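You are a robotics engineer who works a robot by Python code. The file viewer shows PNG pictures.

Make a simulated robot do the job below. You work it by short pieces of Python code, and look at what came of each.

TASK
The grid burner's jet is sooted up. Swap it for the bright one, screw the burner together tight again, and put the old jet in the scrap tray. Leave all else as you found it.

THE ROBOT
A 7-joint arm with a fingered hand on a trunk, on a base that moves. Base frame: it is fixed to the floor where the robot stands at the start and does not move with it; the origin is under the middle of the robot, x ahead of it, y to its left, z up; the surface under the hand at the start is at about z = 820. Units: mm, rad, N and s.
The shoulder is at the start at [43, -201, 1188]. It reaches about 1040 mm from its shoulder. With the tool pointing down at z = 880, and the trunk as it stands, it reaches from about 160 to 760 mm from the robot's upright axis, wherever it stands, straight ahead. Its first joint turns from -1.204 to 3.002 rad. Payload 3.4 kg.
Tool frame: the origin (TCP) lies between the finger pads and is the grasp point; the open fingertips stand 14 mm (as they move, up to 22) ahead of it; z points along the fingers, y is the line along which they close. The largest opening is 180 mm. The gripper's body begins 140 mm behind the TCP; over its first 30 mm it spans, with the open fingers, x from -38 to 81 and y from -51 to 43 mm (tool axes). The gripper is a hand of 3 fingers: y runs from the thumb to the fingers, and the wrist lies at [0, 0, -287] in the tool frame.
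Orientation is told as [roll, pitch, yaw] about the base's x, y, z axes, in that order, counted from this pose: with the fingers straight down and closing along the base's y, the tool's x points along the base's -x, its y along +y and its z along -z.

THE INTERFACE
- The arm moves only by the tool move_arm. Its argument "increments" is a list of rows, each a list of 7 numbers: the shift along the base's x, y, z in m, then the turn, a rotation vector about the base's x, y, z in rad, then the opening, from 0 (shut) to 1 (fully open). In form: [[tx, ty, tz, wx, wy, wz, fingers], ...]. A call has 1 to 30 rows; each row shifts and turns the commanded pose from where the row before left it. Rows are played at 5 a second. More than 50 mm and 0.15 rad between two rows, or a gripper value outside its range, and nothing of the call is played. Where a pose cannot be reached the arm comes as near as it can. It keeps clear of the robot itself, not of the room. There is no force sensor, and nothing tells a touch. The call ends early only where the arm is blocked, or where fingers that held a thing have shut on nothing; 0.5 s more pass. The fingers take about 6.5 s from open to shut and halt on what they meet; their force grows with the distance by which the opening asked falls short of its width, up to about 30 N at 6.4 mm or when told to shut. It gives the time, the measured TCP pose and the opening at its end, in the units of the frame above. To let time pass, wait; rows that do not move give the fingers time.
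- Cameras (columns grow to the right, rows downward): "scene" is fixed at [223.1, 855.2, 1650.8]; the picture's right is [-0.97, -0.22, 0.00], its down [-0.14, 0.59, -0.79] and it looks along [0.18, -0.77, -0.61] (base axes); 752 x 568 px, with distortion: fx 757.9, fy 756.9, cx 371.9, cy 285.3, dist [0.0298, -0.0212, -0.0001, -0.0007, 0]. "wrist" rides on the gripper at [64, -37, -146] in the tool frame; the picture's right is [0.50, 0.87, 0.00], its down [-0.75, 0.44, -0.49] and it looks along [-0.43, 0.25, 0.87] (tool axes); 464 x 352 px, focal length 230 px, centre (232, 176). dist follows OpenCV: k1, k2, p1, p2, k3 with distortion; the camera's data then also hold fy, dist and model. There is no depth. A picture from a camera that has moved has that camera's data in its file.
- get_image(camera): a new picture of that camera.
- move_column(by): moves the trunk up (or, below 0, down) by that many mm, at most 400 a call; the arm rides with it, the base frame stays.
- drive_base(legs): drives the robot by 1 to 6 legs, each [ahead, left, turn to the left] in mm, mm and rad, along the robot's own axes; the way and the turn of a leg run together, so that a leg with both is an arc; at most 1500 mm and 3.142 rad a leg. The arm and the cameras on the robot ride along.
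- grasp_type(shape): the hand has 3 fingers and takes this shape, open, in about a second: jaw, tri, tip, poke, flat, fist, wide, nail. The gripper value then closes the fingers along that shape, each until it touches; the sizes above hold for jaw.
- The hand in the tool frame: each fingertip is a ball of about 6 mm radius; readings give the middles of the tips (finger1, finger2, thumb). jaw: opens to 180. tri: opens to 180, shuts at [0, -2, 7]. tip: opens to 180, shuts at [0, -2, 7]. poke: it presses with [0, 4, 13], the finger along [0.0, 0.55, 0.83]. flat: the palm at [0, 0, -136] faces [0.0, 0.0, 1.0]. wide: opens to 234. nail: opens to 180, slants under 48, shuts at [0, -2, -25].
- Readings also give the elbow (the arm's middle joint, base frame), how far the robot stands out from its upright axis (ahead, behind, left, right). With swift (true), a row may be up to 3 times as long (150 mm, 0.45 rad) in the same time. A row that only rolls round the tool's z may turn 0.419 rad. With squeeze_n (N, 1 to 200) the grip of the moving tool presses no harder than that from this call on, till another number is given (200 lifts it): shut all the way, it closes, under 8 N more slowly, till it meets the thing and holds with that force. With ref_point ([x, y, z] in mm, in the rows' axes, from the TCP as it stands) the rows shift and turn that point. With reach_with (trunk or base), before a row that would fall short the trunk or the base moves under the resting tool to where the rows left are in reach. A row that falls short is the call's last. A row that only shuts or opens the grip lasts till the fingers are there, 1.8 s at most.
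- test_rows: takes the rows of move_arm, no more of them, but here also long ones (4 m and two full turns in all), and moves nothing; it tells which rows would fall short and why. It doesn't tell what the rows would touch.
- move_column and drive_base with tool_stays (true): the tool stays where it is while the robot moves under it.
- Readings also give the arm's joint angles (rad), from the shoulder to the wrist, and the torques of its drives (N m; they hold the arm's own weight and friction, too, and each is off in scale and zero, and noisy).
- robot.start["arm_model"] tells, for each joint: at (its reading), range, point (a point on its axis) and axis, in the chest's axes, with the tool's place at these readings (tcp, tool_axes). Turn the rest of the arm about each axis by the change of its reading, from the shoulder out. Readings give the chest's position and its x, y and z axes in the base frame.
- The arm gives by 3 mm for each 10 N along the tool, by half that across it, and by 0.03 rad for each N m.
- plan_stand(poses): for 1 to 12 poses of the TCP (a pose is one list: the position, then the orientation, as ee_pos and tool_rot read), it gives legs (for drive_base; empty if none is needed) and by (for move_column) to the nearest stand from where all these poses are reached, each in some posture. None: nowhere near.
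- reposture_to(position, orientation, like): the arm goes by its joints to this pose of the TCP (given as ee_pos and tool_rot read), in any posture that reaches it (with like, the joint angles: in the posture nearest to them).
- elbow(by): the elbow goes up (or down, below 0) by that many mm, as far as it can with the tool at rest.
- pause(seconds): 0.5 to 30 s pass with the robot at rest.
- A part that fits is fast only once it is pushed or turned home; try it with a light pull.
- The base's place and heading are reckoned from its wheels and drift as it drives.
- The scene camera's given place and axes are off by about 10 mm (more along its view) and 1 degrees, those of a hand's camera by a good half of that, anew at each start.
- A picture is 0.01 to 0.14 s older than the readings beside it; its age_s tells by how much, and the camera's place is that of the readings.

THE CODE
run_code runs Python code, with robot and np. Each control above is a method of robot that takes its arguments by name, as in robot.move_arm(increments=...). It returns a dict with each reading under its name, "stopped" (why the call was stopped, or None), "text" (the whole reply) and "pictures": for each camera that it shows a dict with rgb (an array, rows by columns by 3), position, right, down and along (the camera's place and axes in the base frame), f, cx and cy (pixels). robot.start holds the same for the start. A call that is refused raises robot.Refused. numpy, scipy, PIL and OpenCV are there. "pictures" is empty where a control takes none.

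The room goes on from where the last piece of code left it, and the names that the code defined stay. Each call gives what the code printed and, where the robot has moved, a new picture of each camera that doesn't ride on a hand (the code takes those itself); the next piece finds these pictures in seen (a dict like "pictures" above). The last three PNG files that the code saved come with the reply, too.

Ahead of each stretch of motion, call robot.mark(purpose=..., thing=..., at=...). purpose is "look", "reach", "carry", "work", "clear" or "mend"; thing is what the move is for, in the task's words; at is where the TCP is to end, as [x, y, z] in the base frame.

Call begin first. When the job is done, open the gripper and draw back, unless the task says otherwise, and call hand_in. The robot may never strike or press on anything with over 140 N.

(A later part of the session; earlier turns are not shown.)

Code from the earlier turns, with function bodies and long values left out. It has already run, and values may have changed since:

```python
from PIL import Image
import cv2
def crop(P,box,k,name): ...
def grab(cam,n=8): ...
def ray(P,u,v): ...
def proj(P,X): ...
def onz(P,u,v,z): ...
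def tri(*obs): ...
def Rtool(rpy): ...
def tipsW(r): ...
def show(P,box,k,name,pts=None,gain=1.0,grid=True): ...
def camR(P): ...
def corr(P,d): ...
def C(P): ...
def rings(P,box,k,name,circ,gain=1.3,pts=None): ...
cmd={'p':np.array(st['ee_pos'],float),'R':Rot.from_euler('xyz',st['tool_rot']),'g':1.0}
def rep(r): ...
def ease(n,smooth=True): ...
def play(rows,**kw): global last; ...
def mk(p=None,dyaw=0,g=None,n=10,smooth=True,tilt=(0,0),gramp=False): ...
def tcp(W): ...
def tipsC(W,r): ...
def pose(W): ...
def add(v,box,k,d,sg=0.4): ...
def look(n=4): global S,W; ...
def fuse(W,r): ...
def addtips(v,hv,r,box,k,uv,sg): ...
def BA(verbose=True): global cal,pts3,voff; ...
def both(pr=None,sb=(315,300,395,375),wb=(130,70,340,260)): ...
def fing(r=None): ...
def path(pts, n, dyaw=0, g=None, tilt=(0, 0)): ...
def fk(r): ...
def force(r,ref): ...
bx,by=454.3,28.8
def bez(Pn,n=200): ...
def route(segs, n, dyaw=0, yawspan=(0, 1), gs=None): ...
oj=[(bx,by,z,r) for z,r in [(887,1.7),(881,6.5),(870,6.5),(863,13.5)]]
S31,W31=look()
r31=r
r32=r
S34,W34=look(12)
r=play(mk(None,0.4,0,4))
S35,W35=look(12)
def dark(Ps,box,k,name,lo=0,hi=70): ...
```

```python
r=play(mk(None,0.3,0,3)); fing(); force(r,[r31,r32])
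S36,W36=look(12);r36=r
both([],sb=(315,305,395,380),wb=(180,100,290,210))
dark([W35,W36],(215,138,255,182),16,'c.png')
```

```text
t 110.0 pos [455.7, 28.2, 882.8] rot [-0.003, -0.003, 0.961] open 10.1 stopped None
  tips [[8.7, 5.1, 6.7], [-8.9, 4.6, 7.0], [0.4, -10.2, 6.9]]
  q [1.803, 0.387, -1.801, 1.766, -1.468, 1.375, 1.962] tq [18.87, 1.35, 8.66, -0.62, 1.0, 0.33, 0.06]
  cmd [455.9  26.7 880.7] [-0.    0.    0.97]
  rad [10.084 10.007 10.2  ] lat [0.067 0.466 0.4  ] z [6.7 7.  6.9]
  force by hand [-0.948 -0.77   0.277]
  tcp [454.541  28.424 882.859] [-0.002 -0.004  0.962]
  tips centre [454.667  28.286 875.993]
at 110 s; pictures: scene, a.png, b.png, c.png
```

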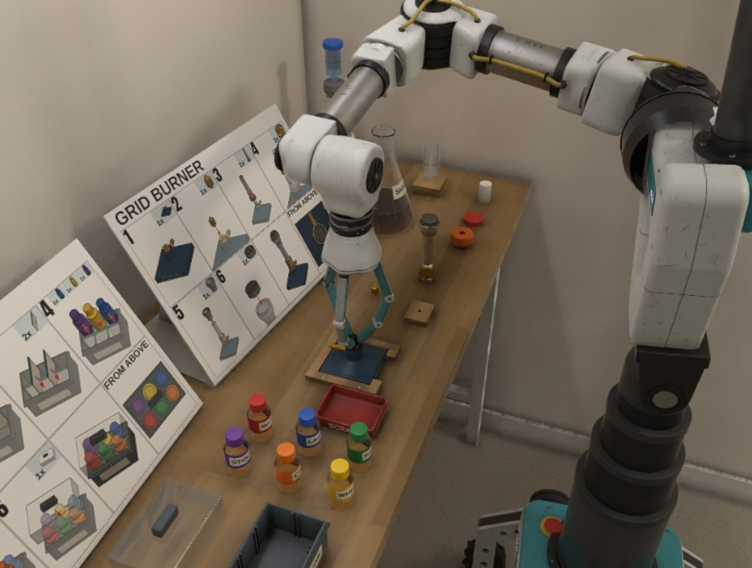

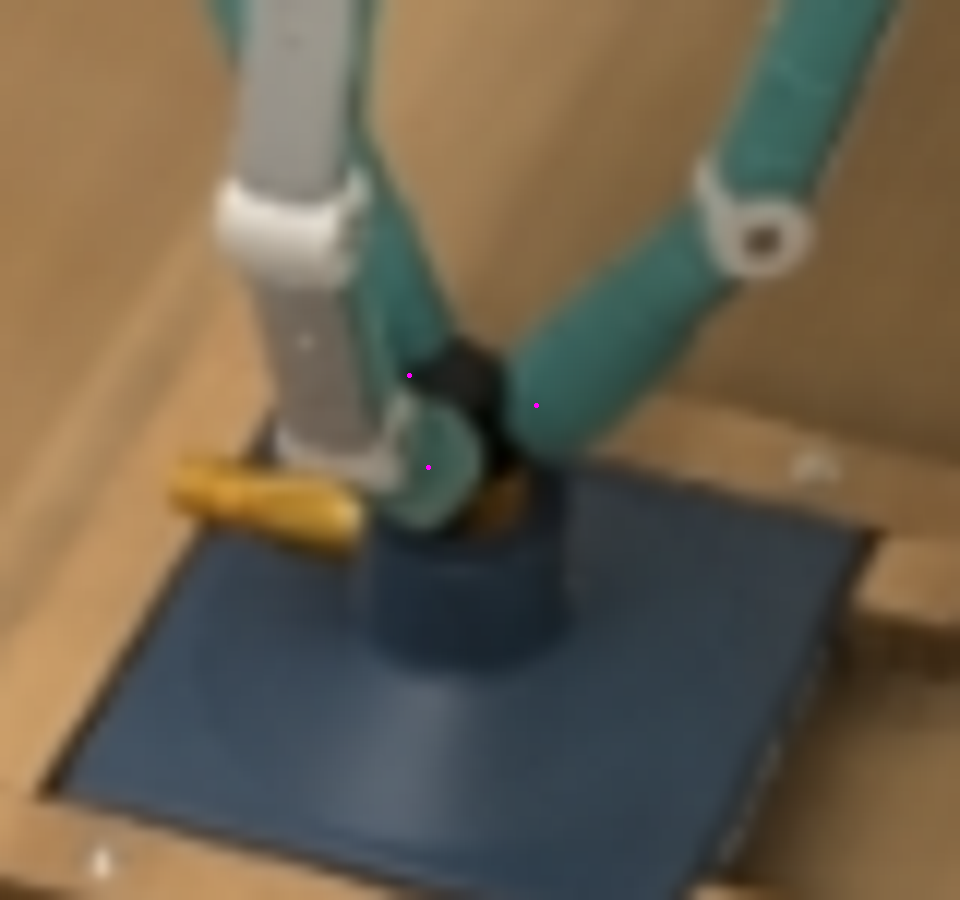

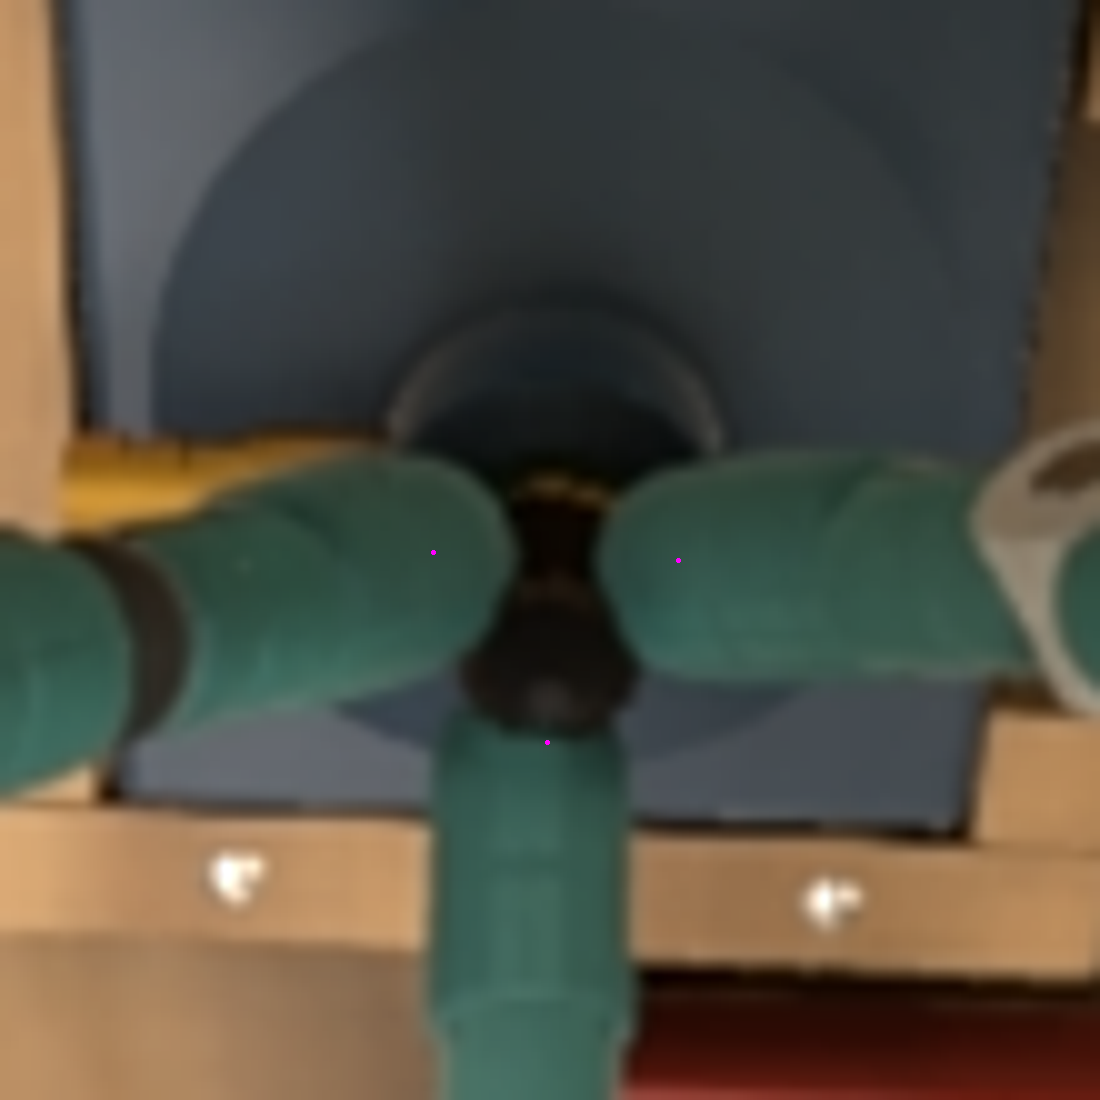

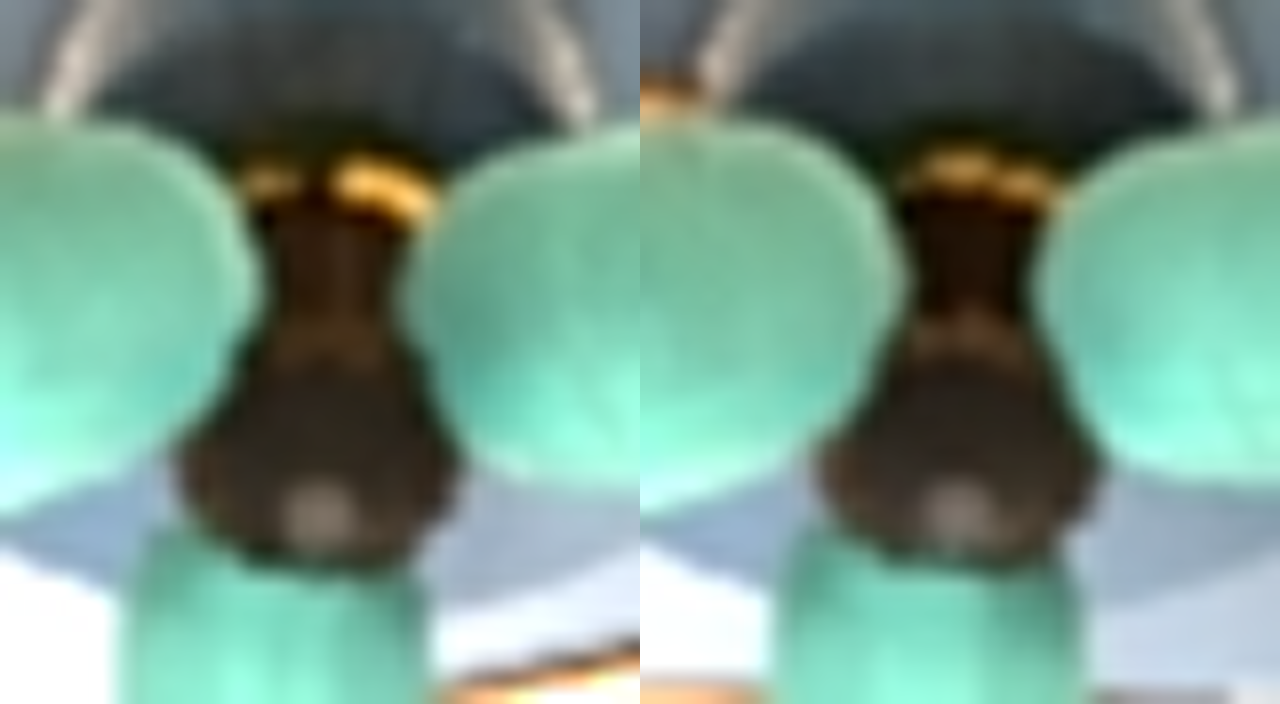

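```python
r=play(mk(cmd['p']+[0,0,0.4],1.39,0,10,smooth=False),squeeze_n=7); a,l,z=fing(); force(r,[r31,r32])
S37,W37=look(8);r37=r
if np.abs(l).max()<2.6:
    r=play(mk(cmd['p']+[0,0,2.2],3.48,0,24,smooth=False)); a,l,z=fing(); force(r,[r31,r32])
S38,W38=look(8);r38=r
both([],sb=(315,305,395,380),wb=(180,100,290,210))
dark([W37,W38],(215,138,255,182),16,'c.png')
```

```text
t 112.5 pos [455.2, 27.7, 883.2] rot [-0.003, -0.006, 2.351] open 10.3 stopped None
  tips [[10.6, 4.7, 7.3], [-8.9, 4.6, 7.0], [-0.5, -12.0, 7.2]]
  q [1.763, 0.4, -1.752, 1.765, -1.491, 1.412, 0.569] tq [19.6, 0.97, 9.37, 0.17, 0.73, 0.13, -0.08]
  cmd [455.9  26.7 881.1] [-0.    0.    2.36]
  rad [11.53  10.007 12.   ] lat [-1.23   0.466 -0.5  ] z [7.3 7.  7.2]
  force by hand [ 0.02  -0.18   0.805]
  tcp [455.168  27.127 883.249] [-0.003 -0.007  2.35 ]
  tips centre [456.069  27.525 876.082]
t 117.8 pos [454.9, 28.9, 883.2] rot [0.0, -0.001, -0.444] open 10.8 stopped None
  tips [[10.6, 4.7, 7.3], [-8.9, 4.6, 7.0], [-0.5, -12.0, 7.2]]
  q [1.717, 0.401, -1.695, 1.766, -1.532, 1.463, -2.908] tq [21.36, 1.32, 10.33, -0.3, 0.88, 0.17, -0.02]
  cmd [455.9  26.7 883.3] [-0.     0.    -0.443]
  rad [11.53  10.007 12.   ] lat [-1.23   0.466 -0.5  ] z [7.3 7.  7.2]
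  force by hand [ 0.321 -0.457  4.237]
  tcp [454.332  28.23  883.776] [ 0.003 -0.003 -0.446]
  tips centre [453.609  27.599 876.606]
at 118 s; pictures: scene, a.png, b.png, c.png
```

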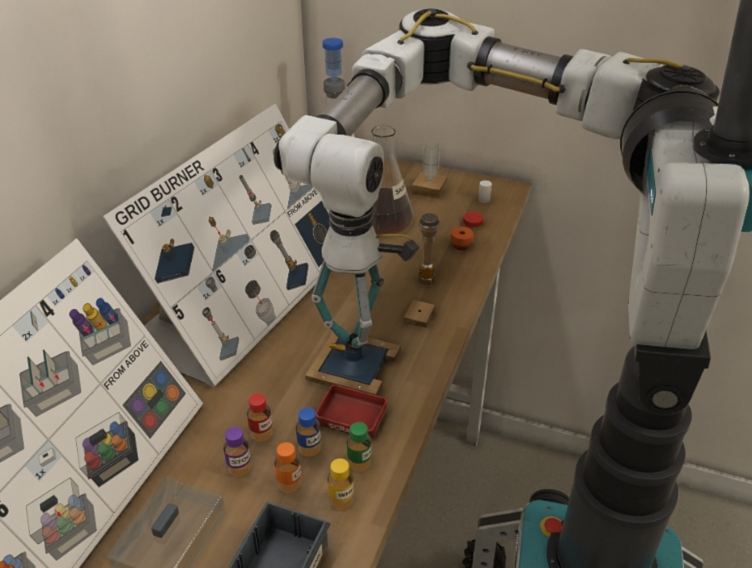

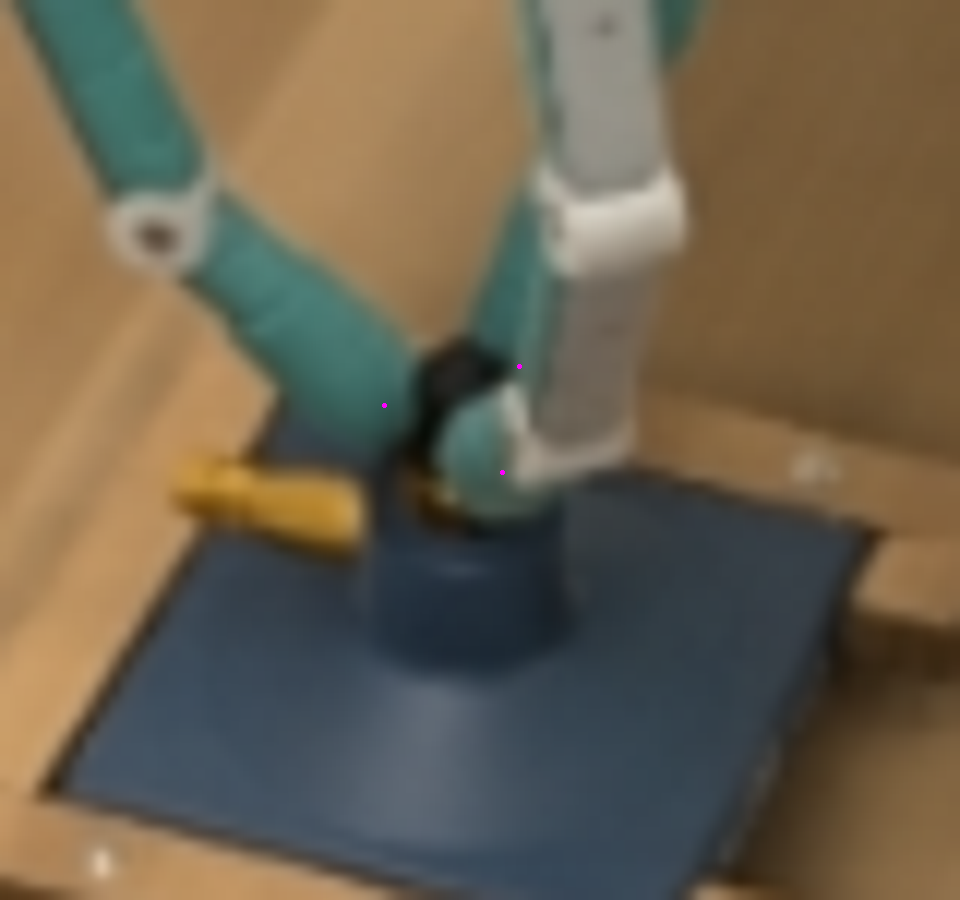

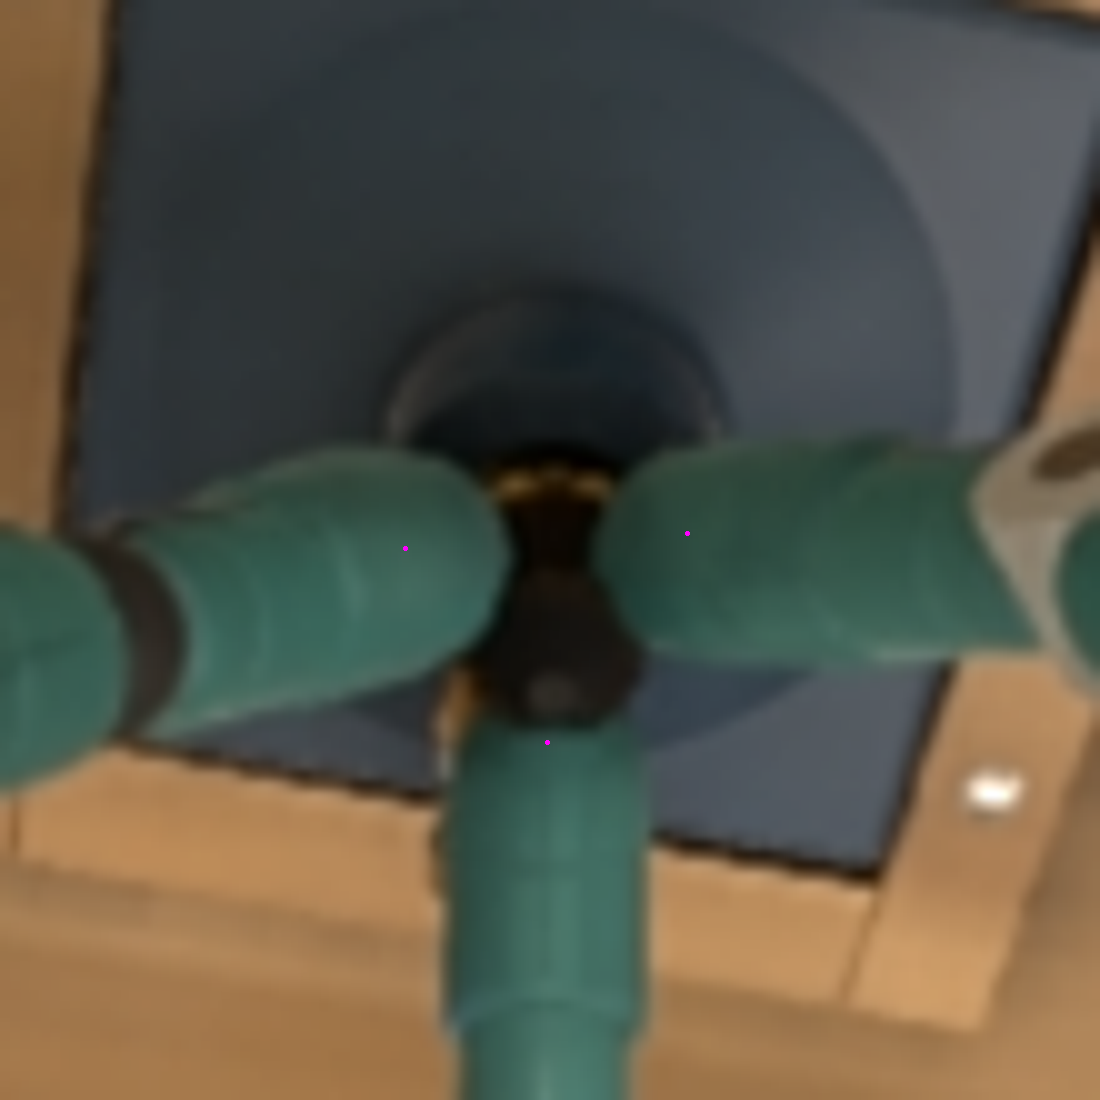

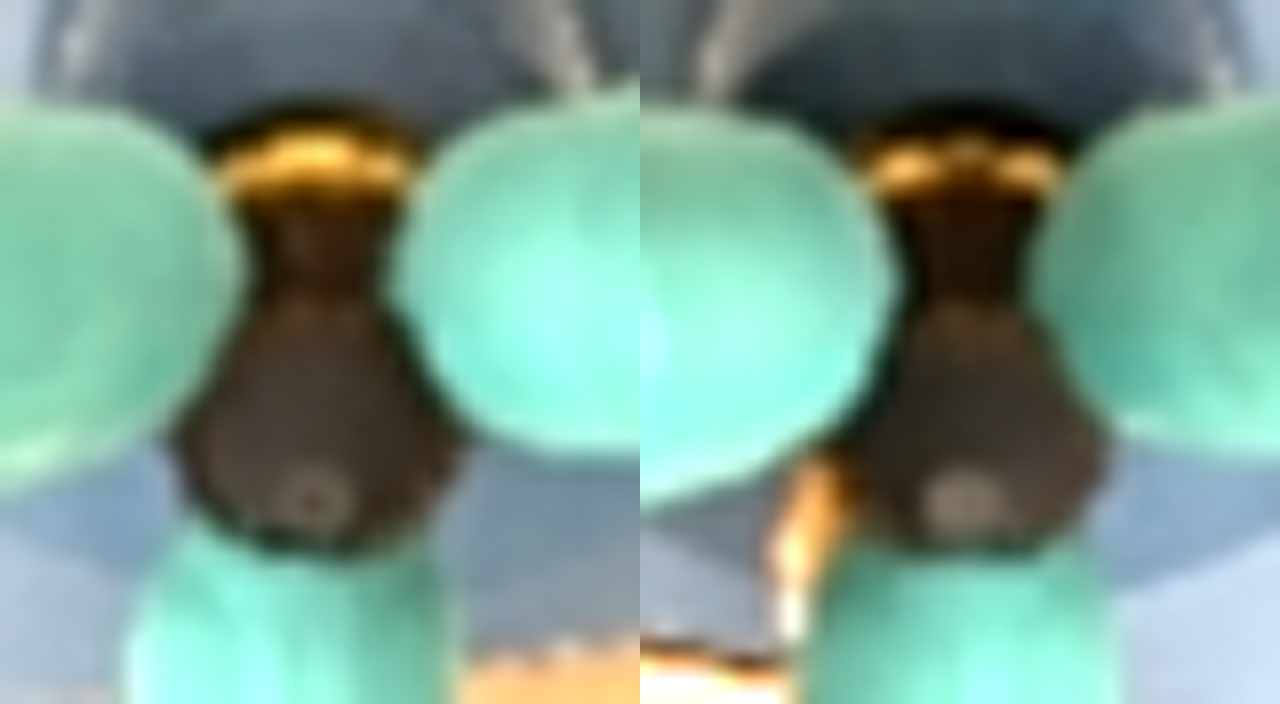

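```python
def jet_stroke(z0):
    global r,ro
    play(mk([455.9,26.7,z0],0,0,1)+[[0,0,0,0,0,0,22/180]])
    ro=play(mk(None,-5.74,22,19)); So,Wo=look(8)
    play([[0,0,0,0,0,0,0]]*2,squeeze_n=7); fing()
    r=play(mk(cmd['p']+[0,0,3],2.87,0,20,smooth=False)); a,l,z=fing(); F=force(r,[r31,r32,ro])
    if np.abs(l).max()<2.6 and F[2]>2:
        r=play(mk(cmd['p']+[0,0,0.6],2.87,0,20,smooth=False)); a,l,z=fing(); F=force(r,[r31,r32,ro])
    look(8); both([],sb=(315,305,395,380),wb=(180,100,290,210))
    rings(So,(325,325,380,370),20,'c.png',[(bx,by,z,r) for z,r in [(889,1.5),(882,6.5),(870,6.5),(863,13.5)]],1.6)
jet_stroke(881.6)
```

```text
t 119.2 pos [455.8, 27.9, 883.4] rot [0.005, -0.002, -0.446] open 21.5 stopped None
  tips [[14.9, 8.0, 6.6], [-14.7, 8.7, 6.8], [0.2, -17.1, 6.5]]
  q [1.717, 0.4, -1.696, 1.763, -1.532, 1.463, -2.909] tq [19.35, 0.66, 9.62, 0.08, 0.81, 0.01, 0.08]
  cmd [455.9  26.7 881.6] [-0.     0.    -0.443]
t 123.6 pos [455.5, 27.9, 883.2] rot [0.0, -0.005, 0.098] open 22.9 stopped None
  tips [[14.4, 8.9, 7.1], [-14.7, 8.7, 6.8], [0.3, -17.5, 6.7]]
  q [1.826, 0.382, -1.829, 1.766, -1.45, 1.354, 2.824] tq [19.97, 0.55, 8.9, -1.13, 0.82, 0.08, 0.09]
  cmd [455.9  26.7 881.6] [-0.   0.   0.1]
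  tcp [456.183  28.218 883.634] [ 0.    -0.005  0.098]
  tips centre [456.213  28.258 876.767]
t 124.9 pos [455.3, 28.1, 883.0] rot [0.002, -0.005, 0.099] open 10.1 stopped None
  tips [[9.5, 4.6, 8.3], [-9.3, 5.8, 7.0], [-0.1, -11.1, 5.9]]
  q [1.826, 0.382, -1.829, 1.766, -1.45, 1.353, 2.822] tq [19.56, 1.79, 8.45, -0.33, 0.62, 0.2, 0.06]
  cmd [455.9  26.7 881.6] [-0.   0.   0.1]
  rad [10.527 10.954 11.1  ] lat [-0.766 -0.373 -0.1  ] z [8.3 7.  5.9]
t 129.5 pos [453.8, 27.8, 884.3] rot [-0.003, -0.004, 2.963] open 10.0 stopped None
  tips [[8.8, 4.6, 8.0], [-9.3, 5.8, 7.0], [-0.1, -11.1, 5.9]]
  q [1.751, 0.4, -1.733, 1.763, -1.499, 1.431, -0.044] tq [21.14, 1.63, 10.44, -0.36, 0.85, 0.15, -0.05]
  cmd [455.9  26.7 884.6] [-0.    0.    2.97]
  rad [ 9.921 10.954 11.1  ] lat [-0.416 -0.373 -0.1  ] z [8.  7.  5.9]
  force by hand [ 0.482 -0.475  4.007]
t 134.0 pos [454.0, 28.3, 884.7] rot [-0.006, 0.001, -0.443] open 9.9 stopped None
  tips [[8.8, 4.6, 8.0], [-9.3, 5.8, 7.0], [-0.1, -11.1, 5.9]]
  q [1.714, 0.398, -1.688, 1.759, -1.529, 1.477, -2.911] tq [20.78, -0.55, 10.7, 0.23, 1.02, 0.11, 0.09]
  cmd [455.9  26.7 885.2] [-0.     0.    -0.443]
  rad [ 9.921 10.954 11.1  ] lat [-0.416 -0.373 -0.1  ] z [8.  7.  5.9]
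  force by hand [-0.425  0.34   3.461]
  tcp [454.526  28.42  884.895] [-0.004  0.001 -0.445]
  tips centre [454.589  28.098 877.929]
at 134 s; pictures: scene, a.png, b.png, c.png
```

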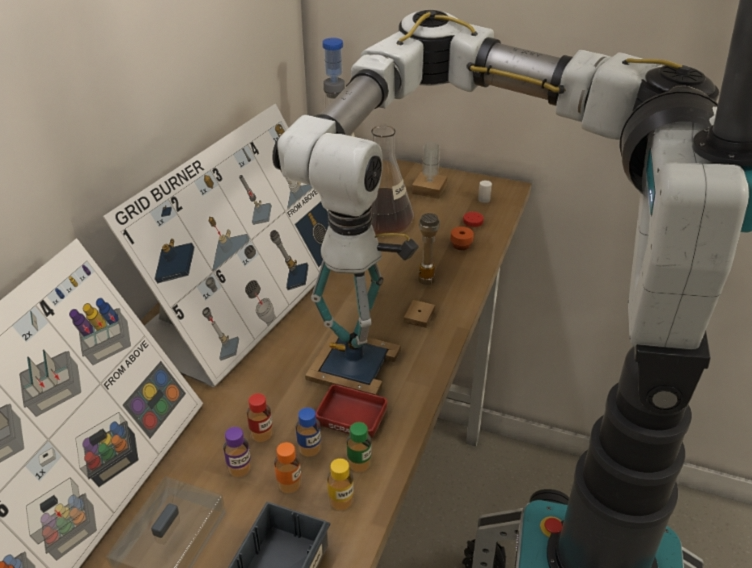

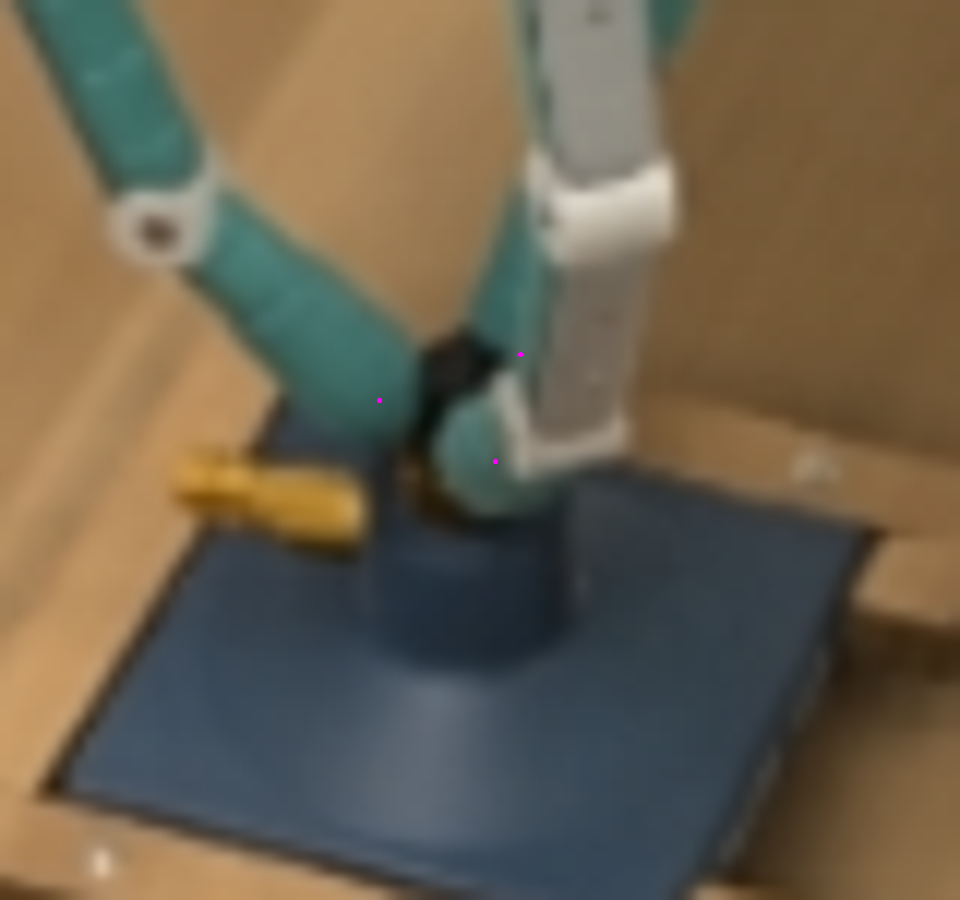

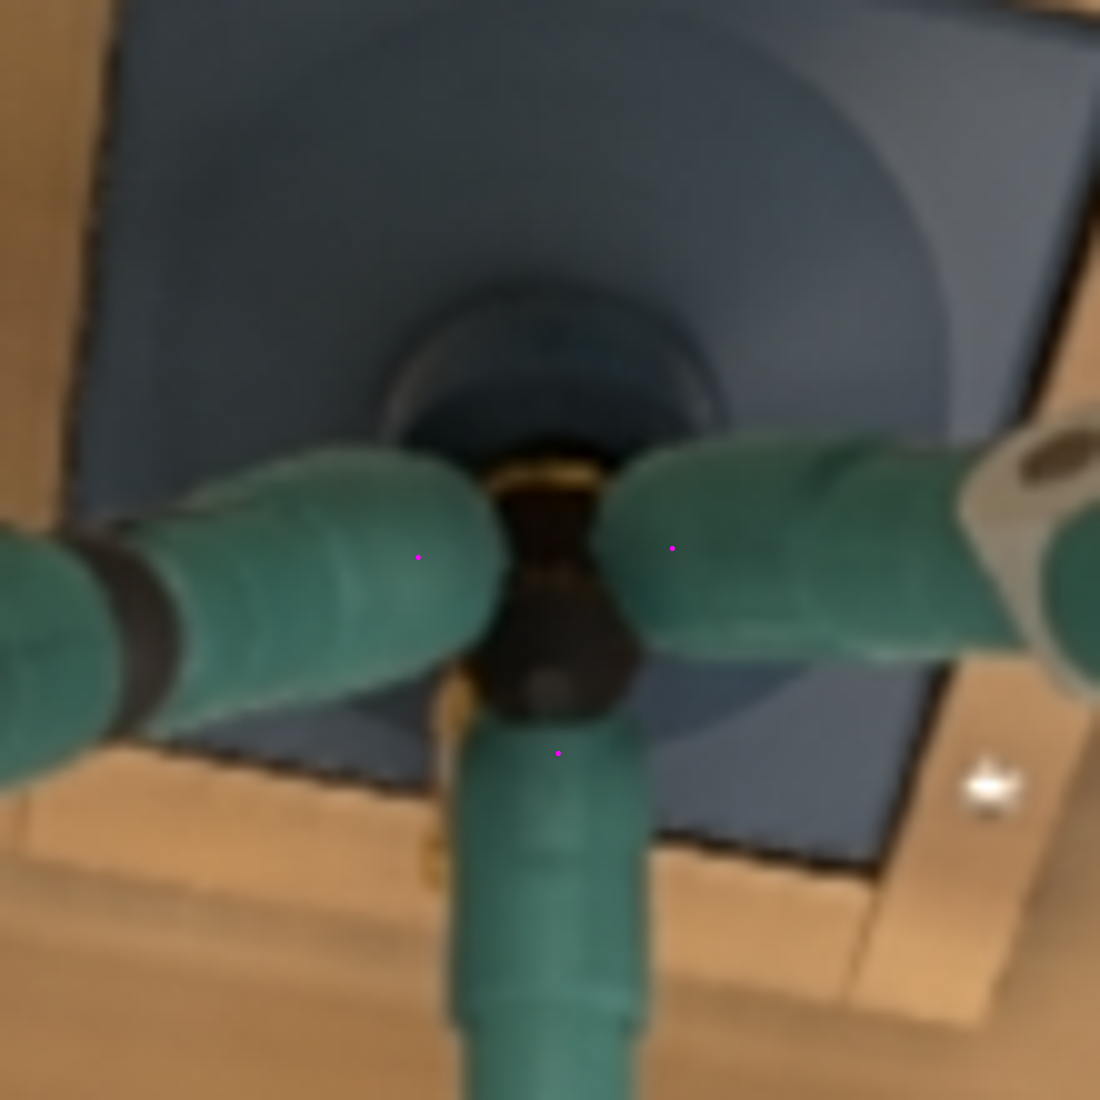

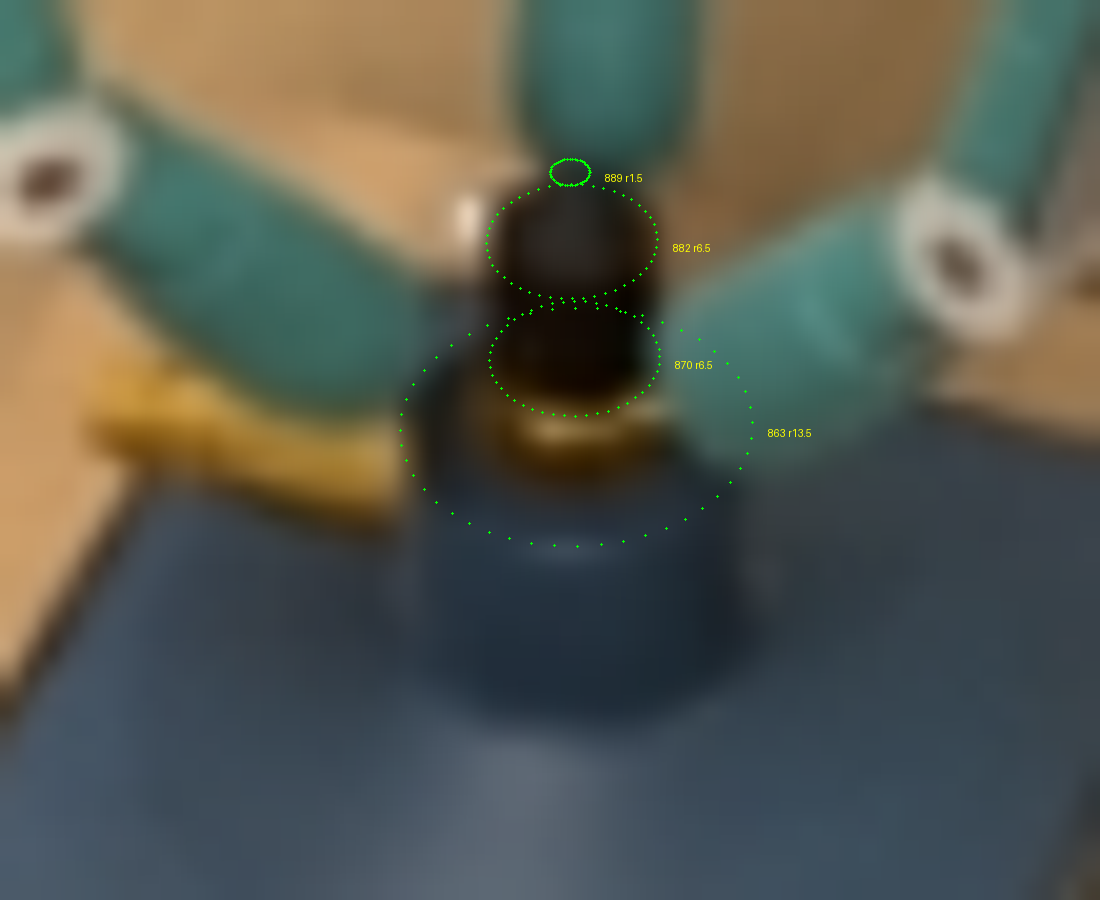

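```python
jet_stroke(882.3)
```

```text
t 135.5 pos [454.3, 28.0, 883.7] rot [-0.005, 0.001, -0.448] open 23.9 stopped None
  tips [[15.6, 7.9, 6.5], [-15.1, 8.0, 7.0], [0.6, -18.1, 6.7]]
  q [1.712, 0.398, -1.689, 1.759, -1.531, 1.475, -2.911] tq [19.3, 0.03, 9.19, 0.89, 0.72, 0.09, 0.11]
  cmd [455.9  26.7 882.3] [-0.     0.    -0.443]
t 139.9 pos [454.4, 28.1, 883.6] rot [0.001, -0.003, 0.095] open 23.7 stopped None
  tips [[15.6, 7.9, 6.5], [-15.1, 8.0, 7.0], [0.6, -18.1, 6.7]]
  q [1.815, 0.386, -1.819, 1.768, -1.457, 1.361, 2.827] tq [19.53, 1.38, 8.25, -0.18, 0.8, 0.0, 0.17]
  cmd [455.9  26.7 882.3] [-0.   0.   0.1]
  tcp [455.49   27.502 882.82 ] [ 0.002 -0.004  0.096]
  tips centre [455.22   26.751 876.084]
t 141.2 pos [454.2, 28.0, 883.3] rot [0.001, -0.003, 0.097] open 11.9 stopped None
  tips [[8.9, 5.4, 7.4], [-8.5, 5.9, 6.2], [0.2, -10.7, 7.4]]
  q [1.815, 0.386, -1.819, 1.768, -1.457, 1.361, 2.826] tq [19.87, 0.6, 9.43, -1.43, 0.73, 0.06, 0.02]
  cmd [455.9  26.7 882.3] [-0.   0.   0.1]
  rad [10.407 10.311 10.7  ] lat [ 0.226 -0.859  0.2  ] z [7.4 6.2 7.4]
t 145.8 pos [455.1, 27.7, 885.0] rot [-0.001, -0.008, 2.965] open 10.8 stopped None
  tips [[8.9, 5.4, 7.4], [-9.1, 5.7, 7.1], [0.2, -10.7, 7.4]]
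  q [1.745, 0.4, -1.731, 1.761, -1.501, 1.435, -0.045] tq [21.19, -0.09, 11.62, -0.27, 1.1, 0.15, 0.03]
  cmd [455.9  26.7 885.3] [-0.    0.    2.97]
  rad [10.407 10.731 10.7  ] lat [ 0.226 -0.386  0.2  ] z [7.4 7.1 7.4]
  force by hand [-0.149  0.093  5.907]
t 150.4 pos [455.2, 27.7, 885.1] rot [-0.004, 0.001, -0.451] open 11.2 stopped None
  tips [[8.9, 5.4, 7.4], [-8.8, 5.0, 6.1], [0.2, -10.7, 7.4]]
  q [1.703, 0.4, -1.672, 1.761, -1.539, 1.487, -2.906] tq [21.24, 0.05, 10.46, -0.29, 1.02, 0.16, 0.05]
  cmd [455.9  26.7 885.9] [-0.     0.    -0.443]
  rad [10.407 10.121 10.7  ] lat [0.226 0.07  0.2  ] z [7.4 6.1 7.4]
  force by hand [-0.168 -0.056  4.35 ]
  tcp [454.793  27.896 885.967] [-0.003  0.    -0.451]
  tips centre [454.648  27.829 879.001]
at 150 s; pictures: scene, a.png, b.png, c.png
```

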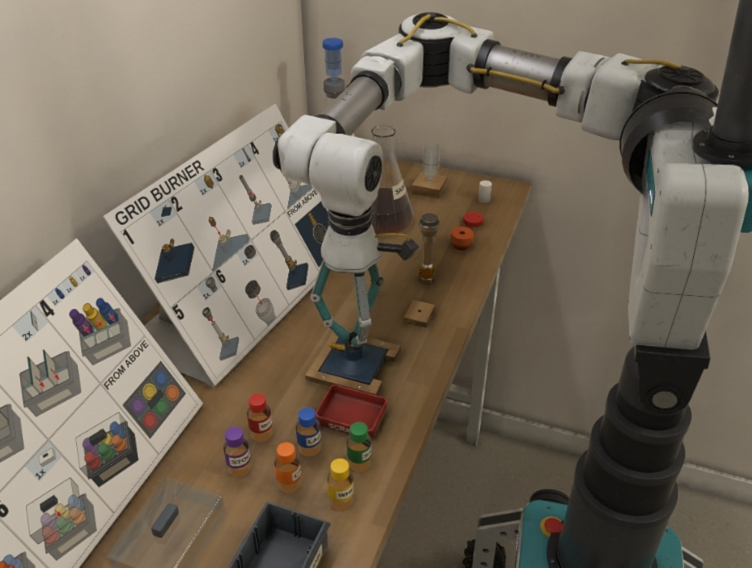

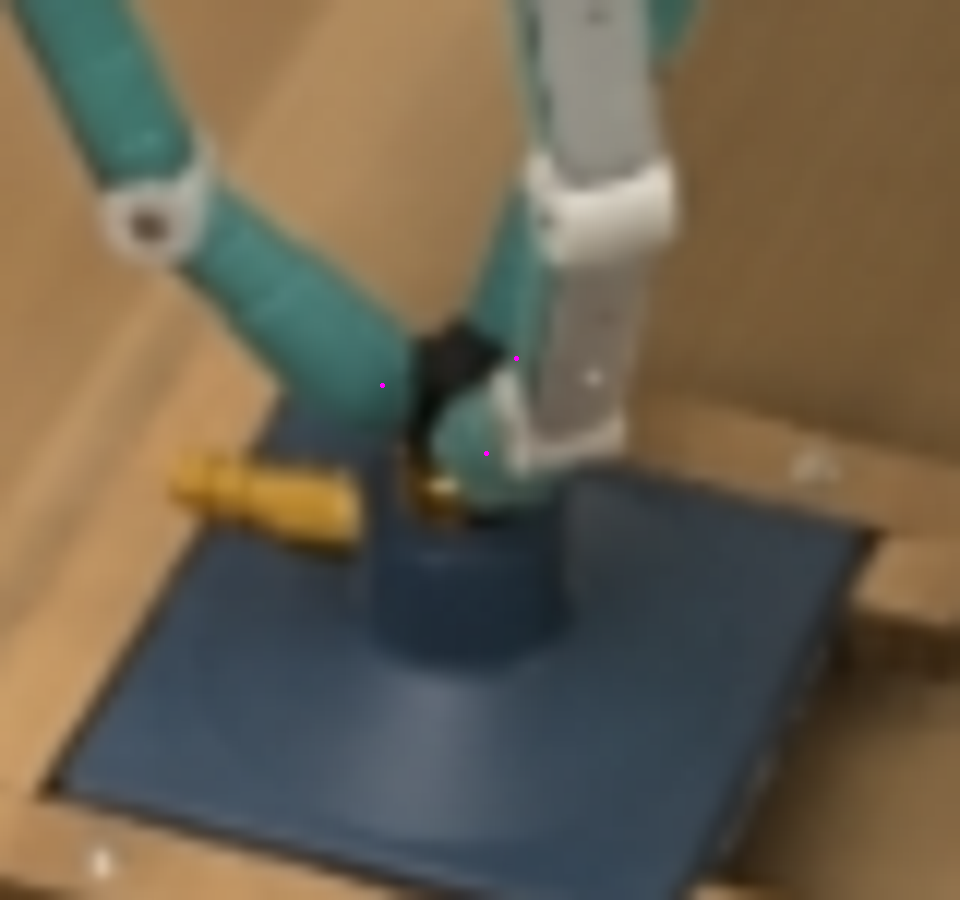

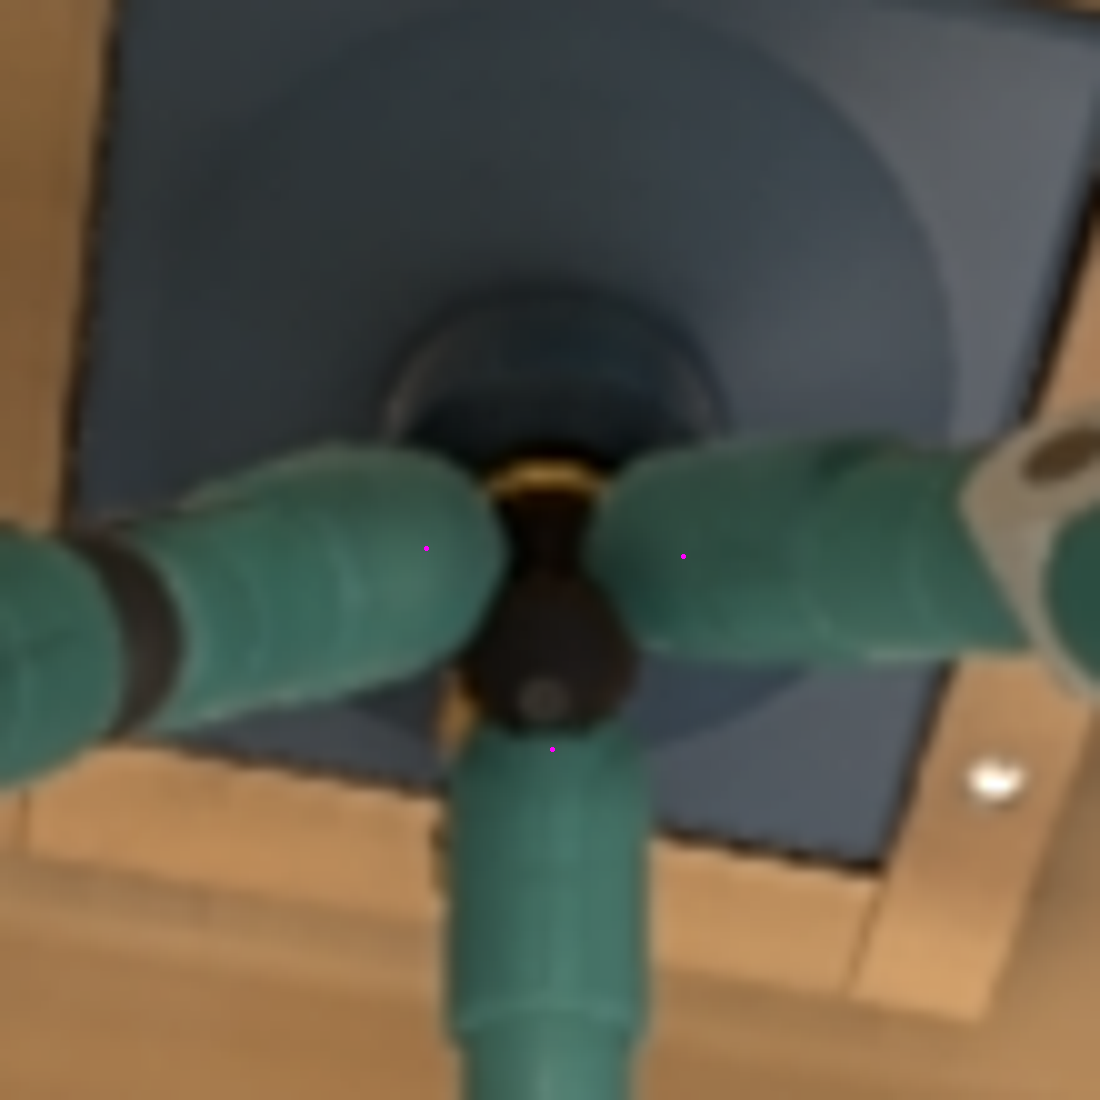

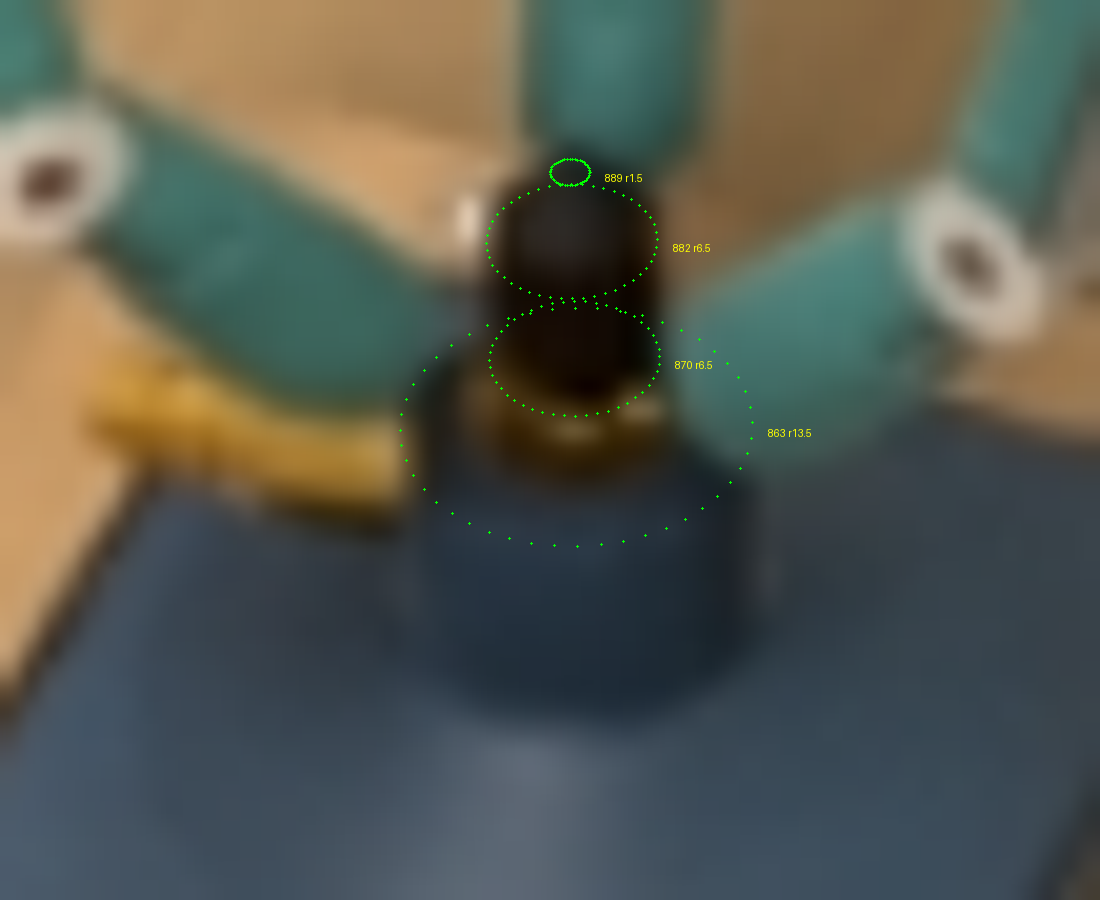

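```python
jet_stroke(883.3)
```

```text
t 151.7 pos [455.5, 27.4, 884.2] rot [-0.004, 0.001, -0.451] open 21.7 stopped None
  tips [[15.6, 8.3, 6.8], [-13.7, 7.9, 6.3], [-0.1, -17.2, 6.8]]
  q [1.702, 0.4, -1.674, 1.759, -1.541, 1.487, -2.904] tq [19.91, -0.08, 9.1, -0.07, 0.74, 0.15, 0.08]
  cmd [455.9  26.7 883.3] [-0.     0.    -0.443]
t 156.1 pos [455.7, 27.5, 883.9] rot [-0.004, -0.002, 0.094] open 19.6 stopped None
  tips [[15.6, 8.3, 6.8], [-14.4, 8.4, 8.1], [-0.2, -18.5, 8.1]]
  q [1.808, 0.384, -1.806, 1.763, -1.463, 1.375, 2.829] tq [20.55, 0.74, 8.79, 0.05, 0.73, 0.25, 0.06]
  cmd [455.9  26.7 883.3] [-0.   0.   0.1]
  tcp [453.888  28.58  883.461] [-0.003 -0.004  0.094]
  tips centre [453.646  27.932 875.794]
t 157.3 pos [454.3, 27.7, 883.3] rot [-0.004, -0.004, 0.096] open 8.6 stopped None
  tips [[8.6, 5.9, 7.5], [-9.0, 5.9, 7.5], [0.9, -10.8, 7.2]]
  q [1.808, 0.384, -1.806, 1.765, -1.463, 1.375, 2.827] tq [20.56, -0.16, 9.21, -1.06, 0.81, -0.05, 0.07]
  cmd [455.9  26.7 883.3] [-0.   0.   0.1]
  rad [10.398 10.744 10.8  ] lat [ 0.809 -0.609  0.9  ] z [7.5 7.5 7.2]
t 161.9 pos [453.7, 28.7, 886.4] rot [-0.006, -0.007, 2.961] open 8.5 stopped None
  tips [[8.6, 5.9, 7.5], [-8.8, 4.2, 6.4], [0.9, -10.8, 7.2]]
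  q [1.737, 0.403, -1.716, 1.761, -1.504, 1.445, -0.044] tq [19.02, 1.01, 9.77, -0.16, 0.75, 0.18, 0.1]
  cmd [455.9  26.7 886.3] [-0.    0.    2.97]
  rad [10.398  9.721 10.8  ] lat [0.809 0.763 0.9  ] z [7.5 6.4 7.2]
  force by hand [-0.006 -0.077  0.699]
  tcp [452.948  27.344 887.042] [-0.005 -0.01   2.961]
  tips centre [453.16   27.577 880.008]
at 162 s; pictures: scene, a.png, b.png, c.png
```

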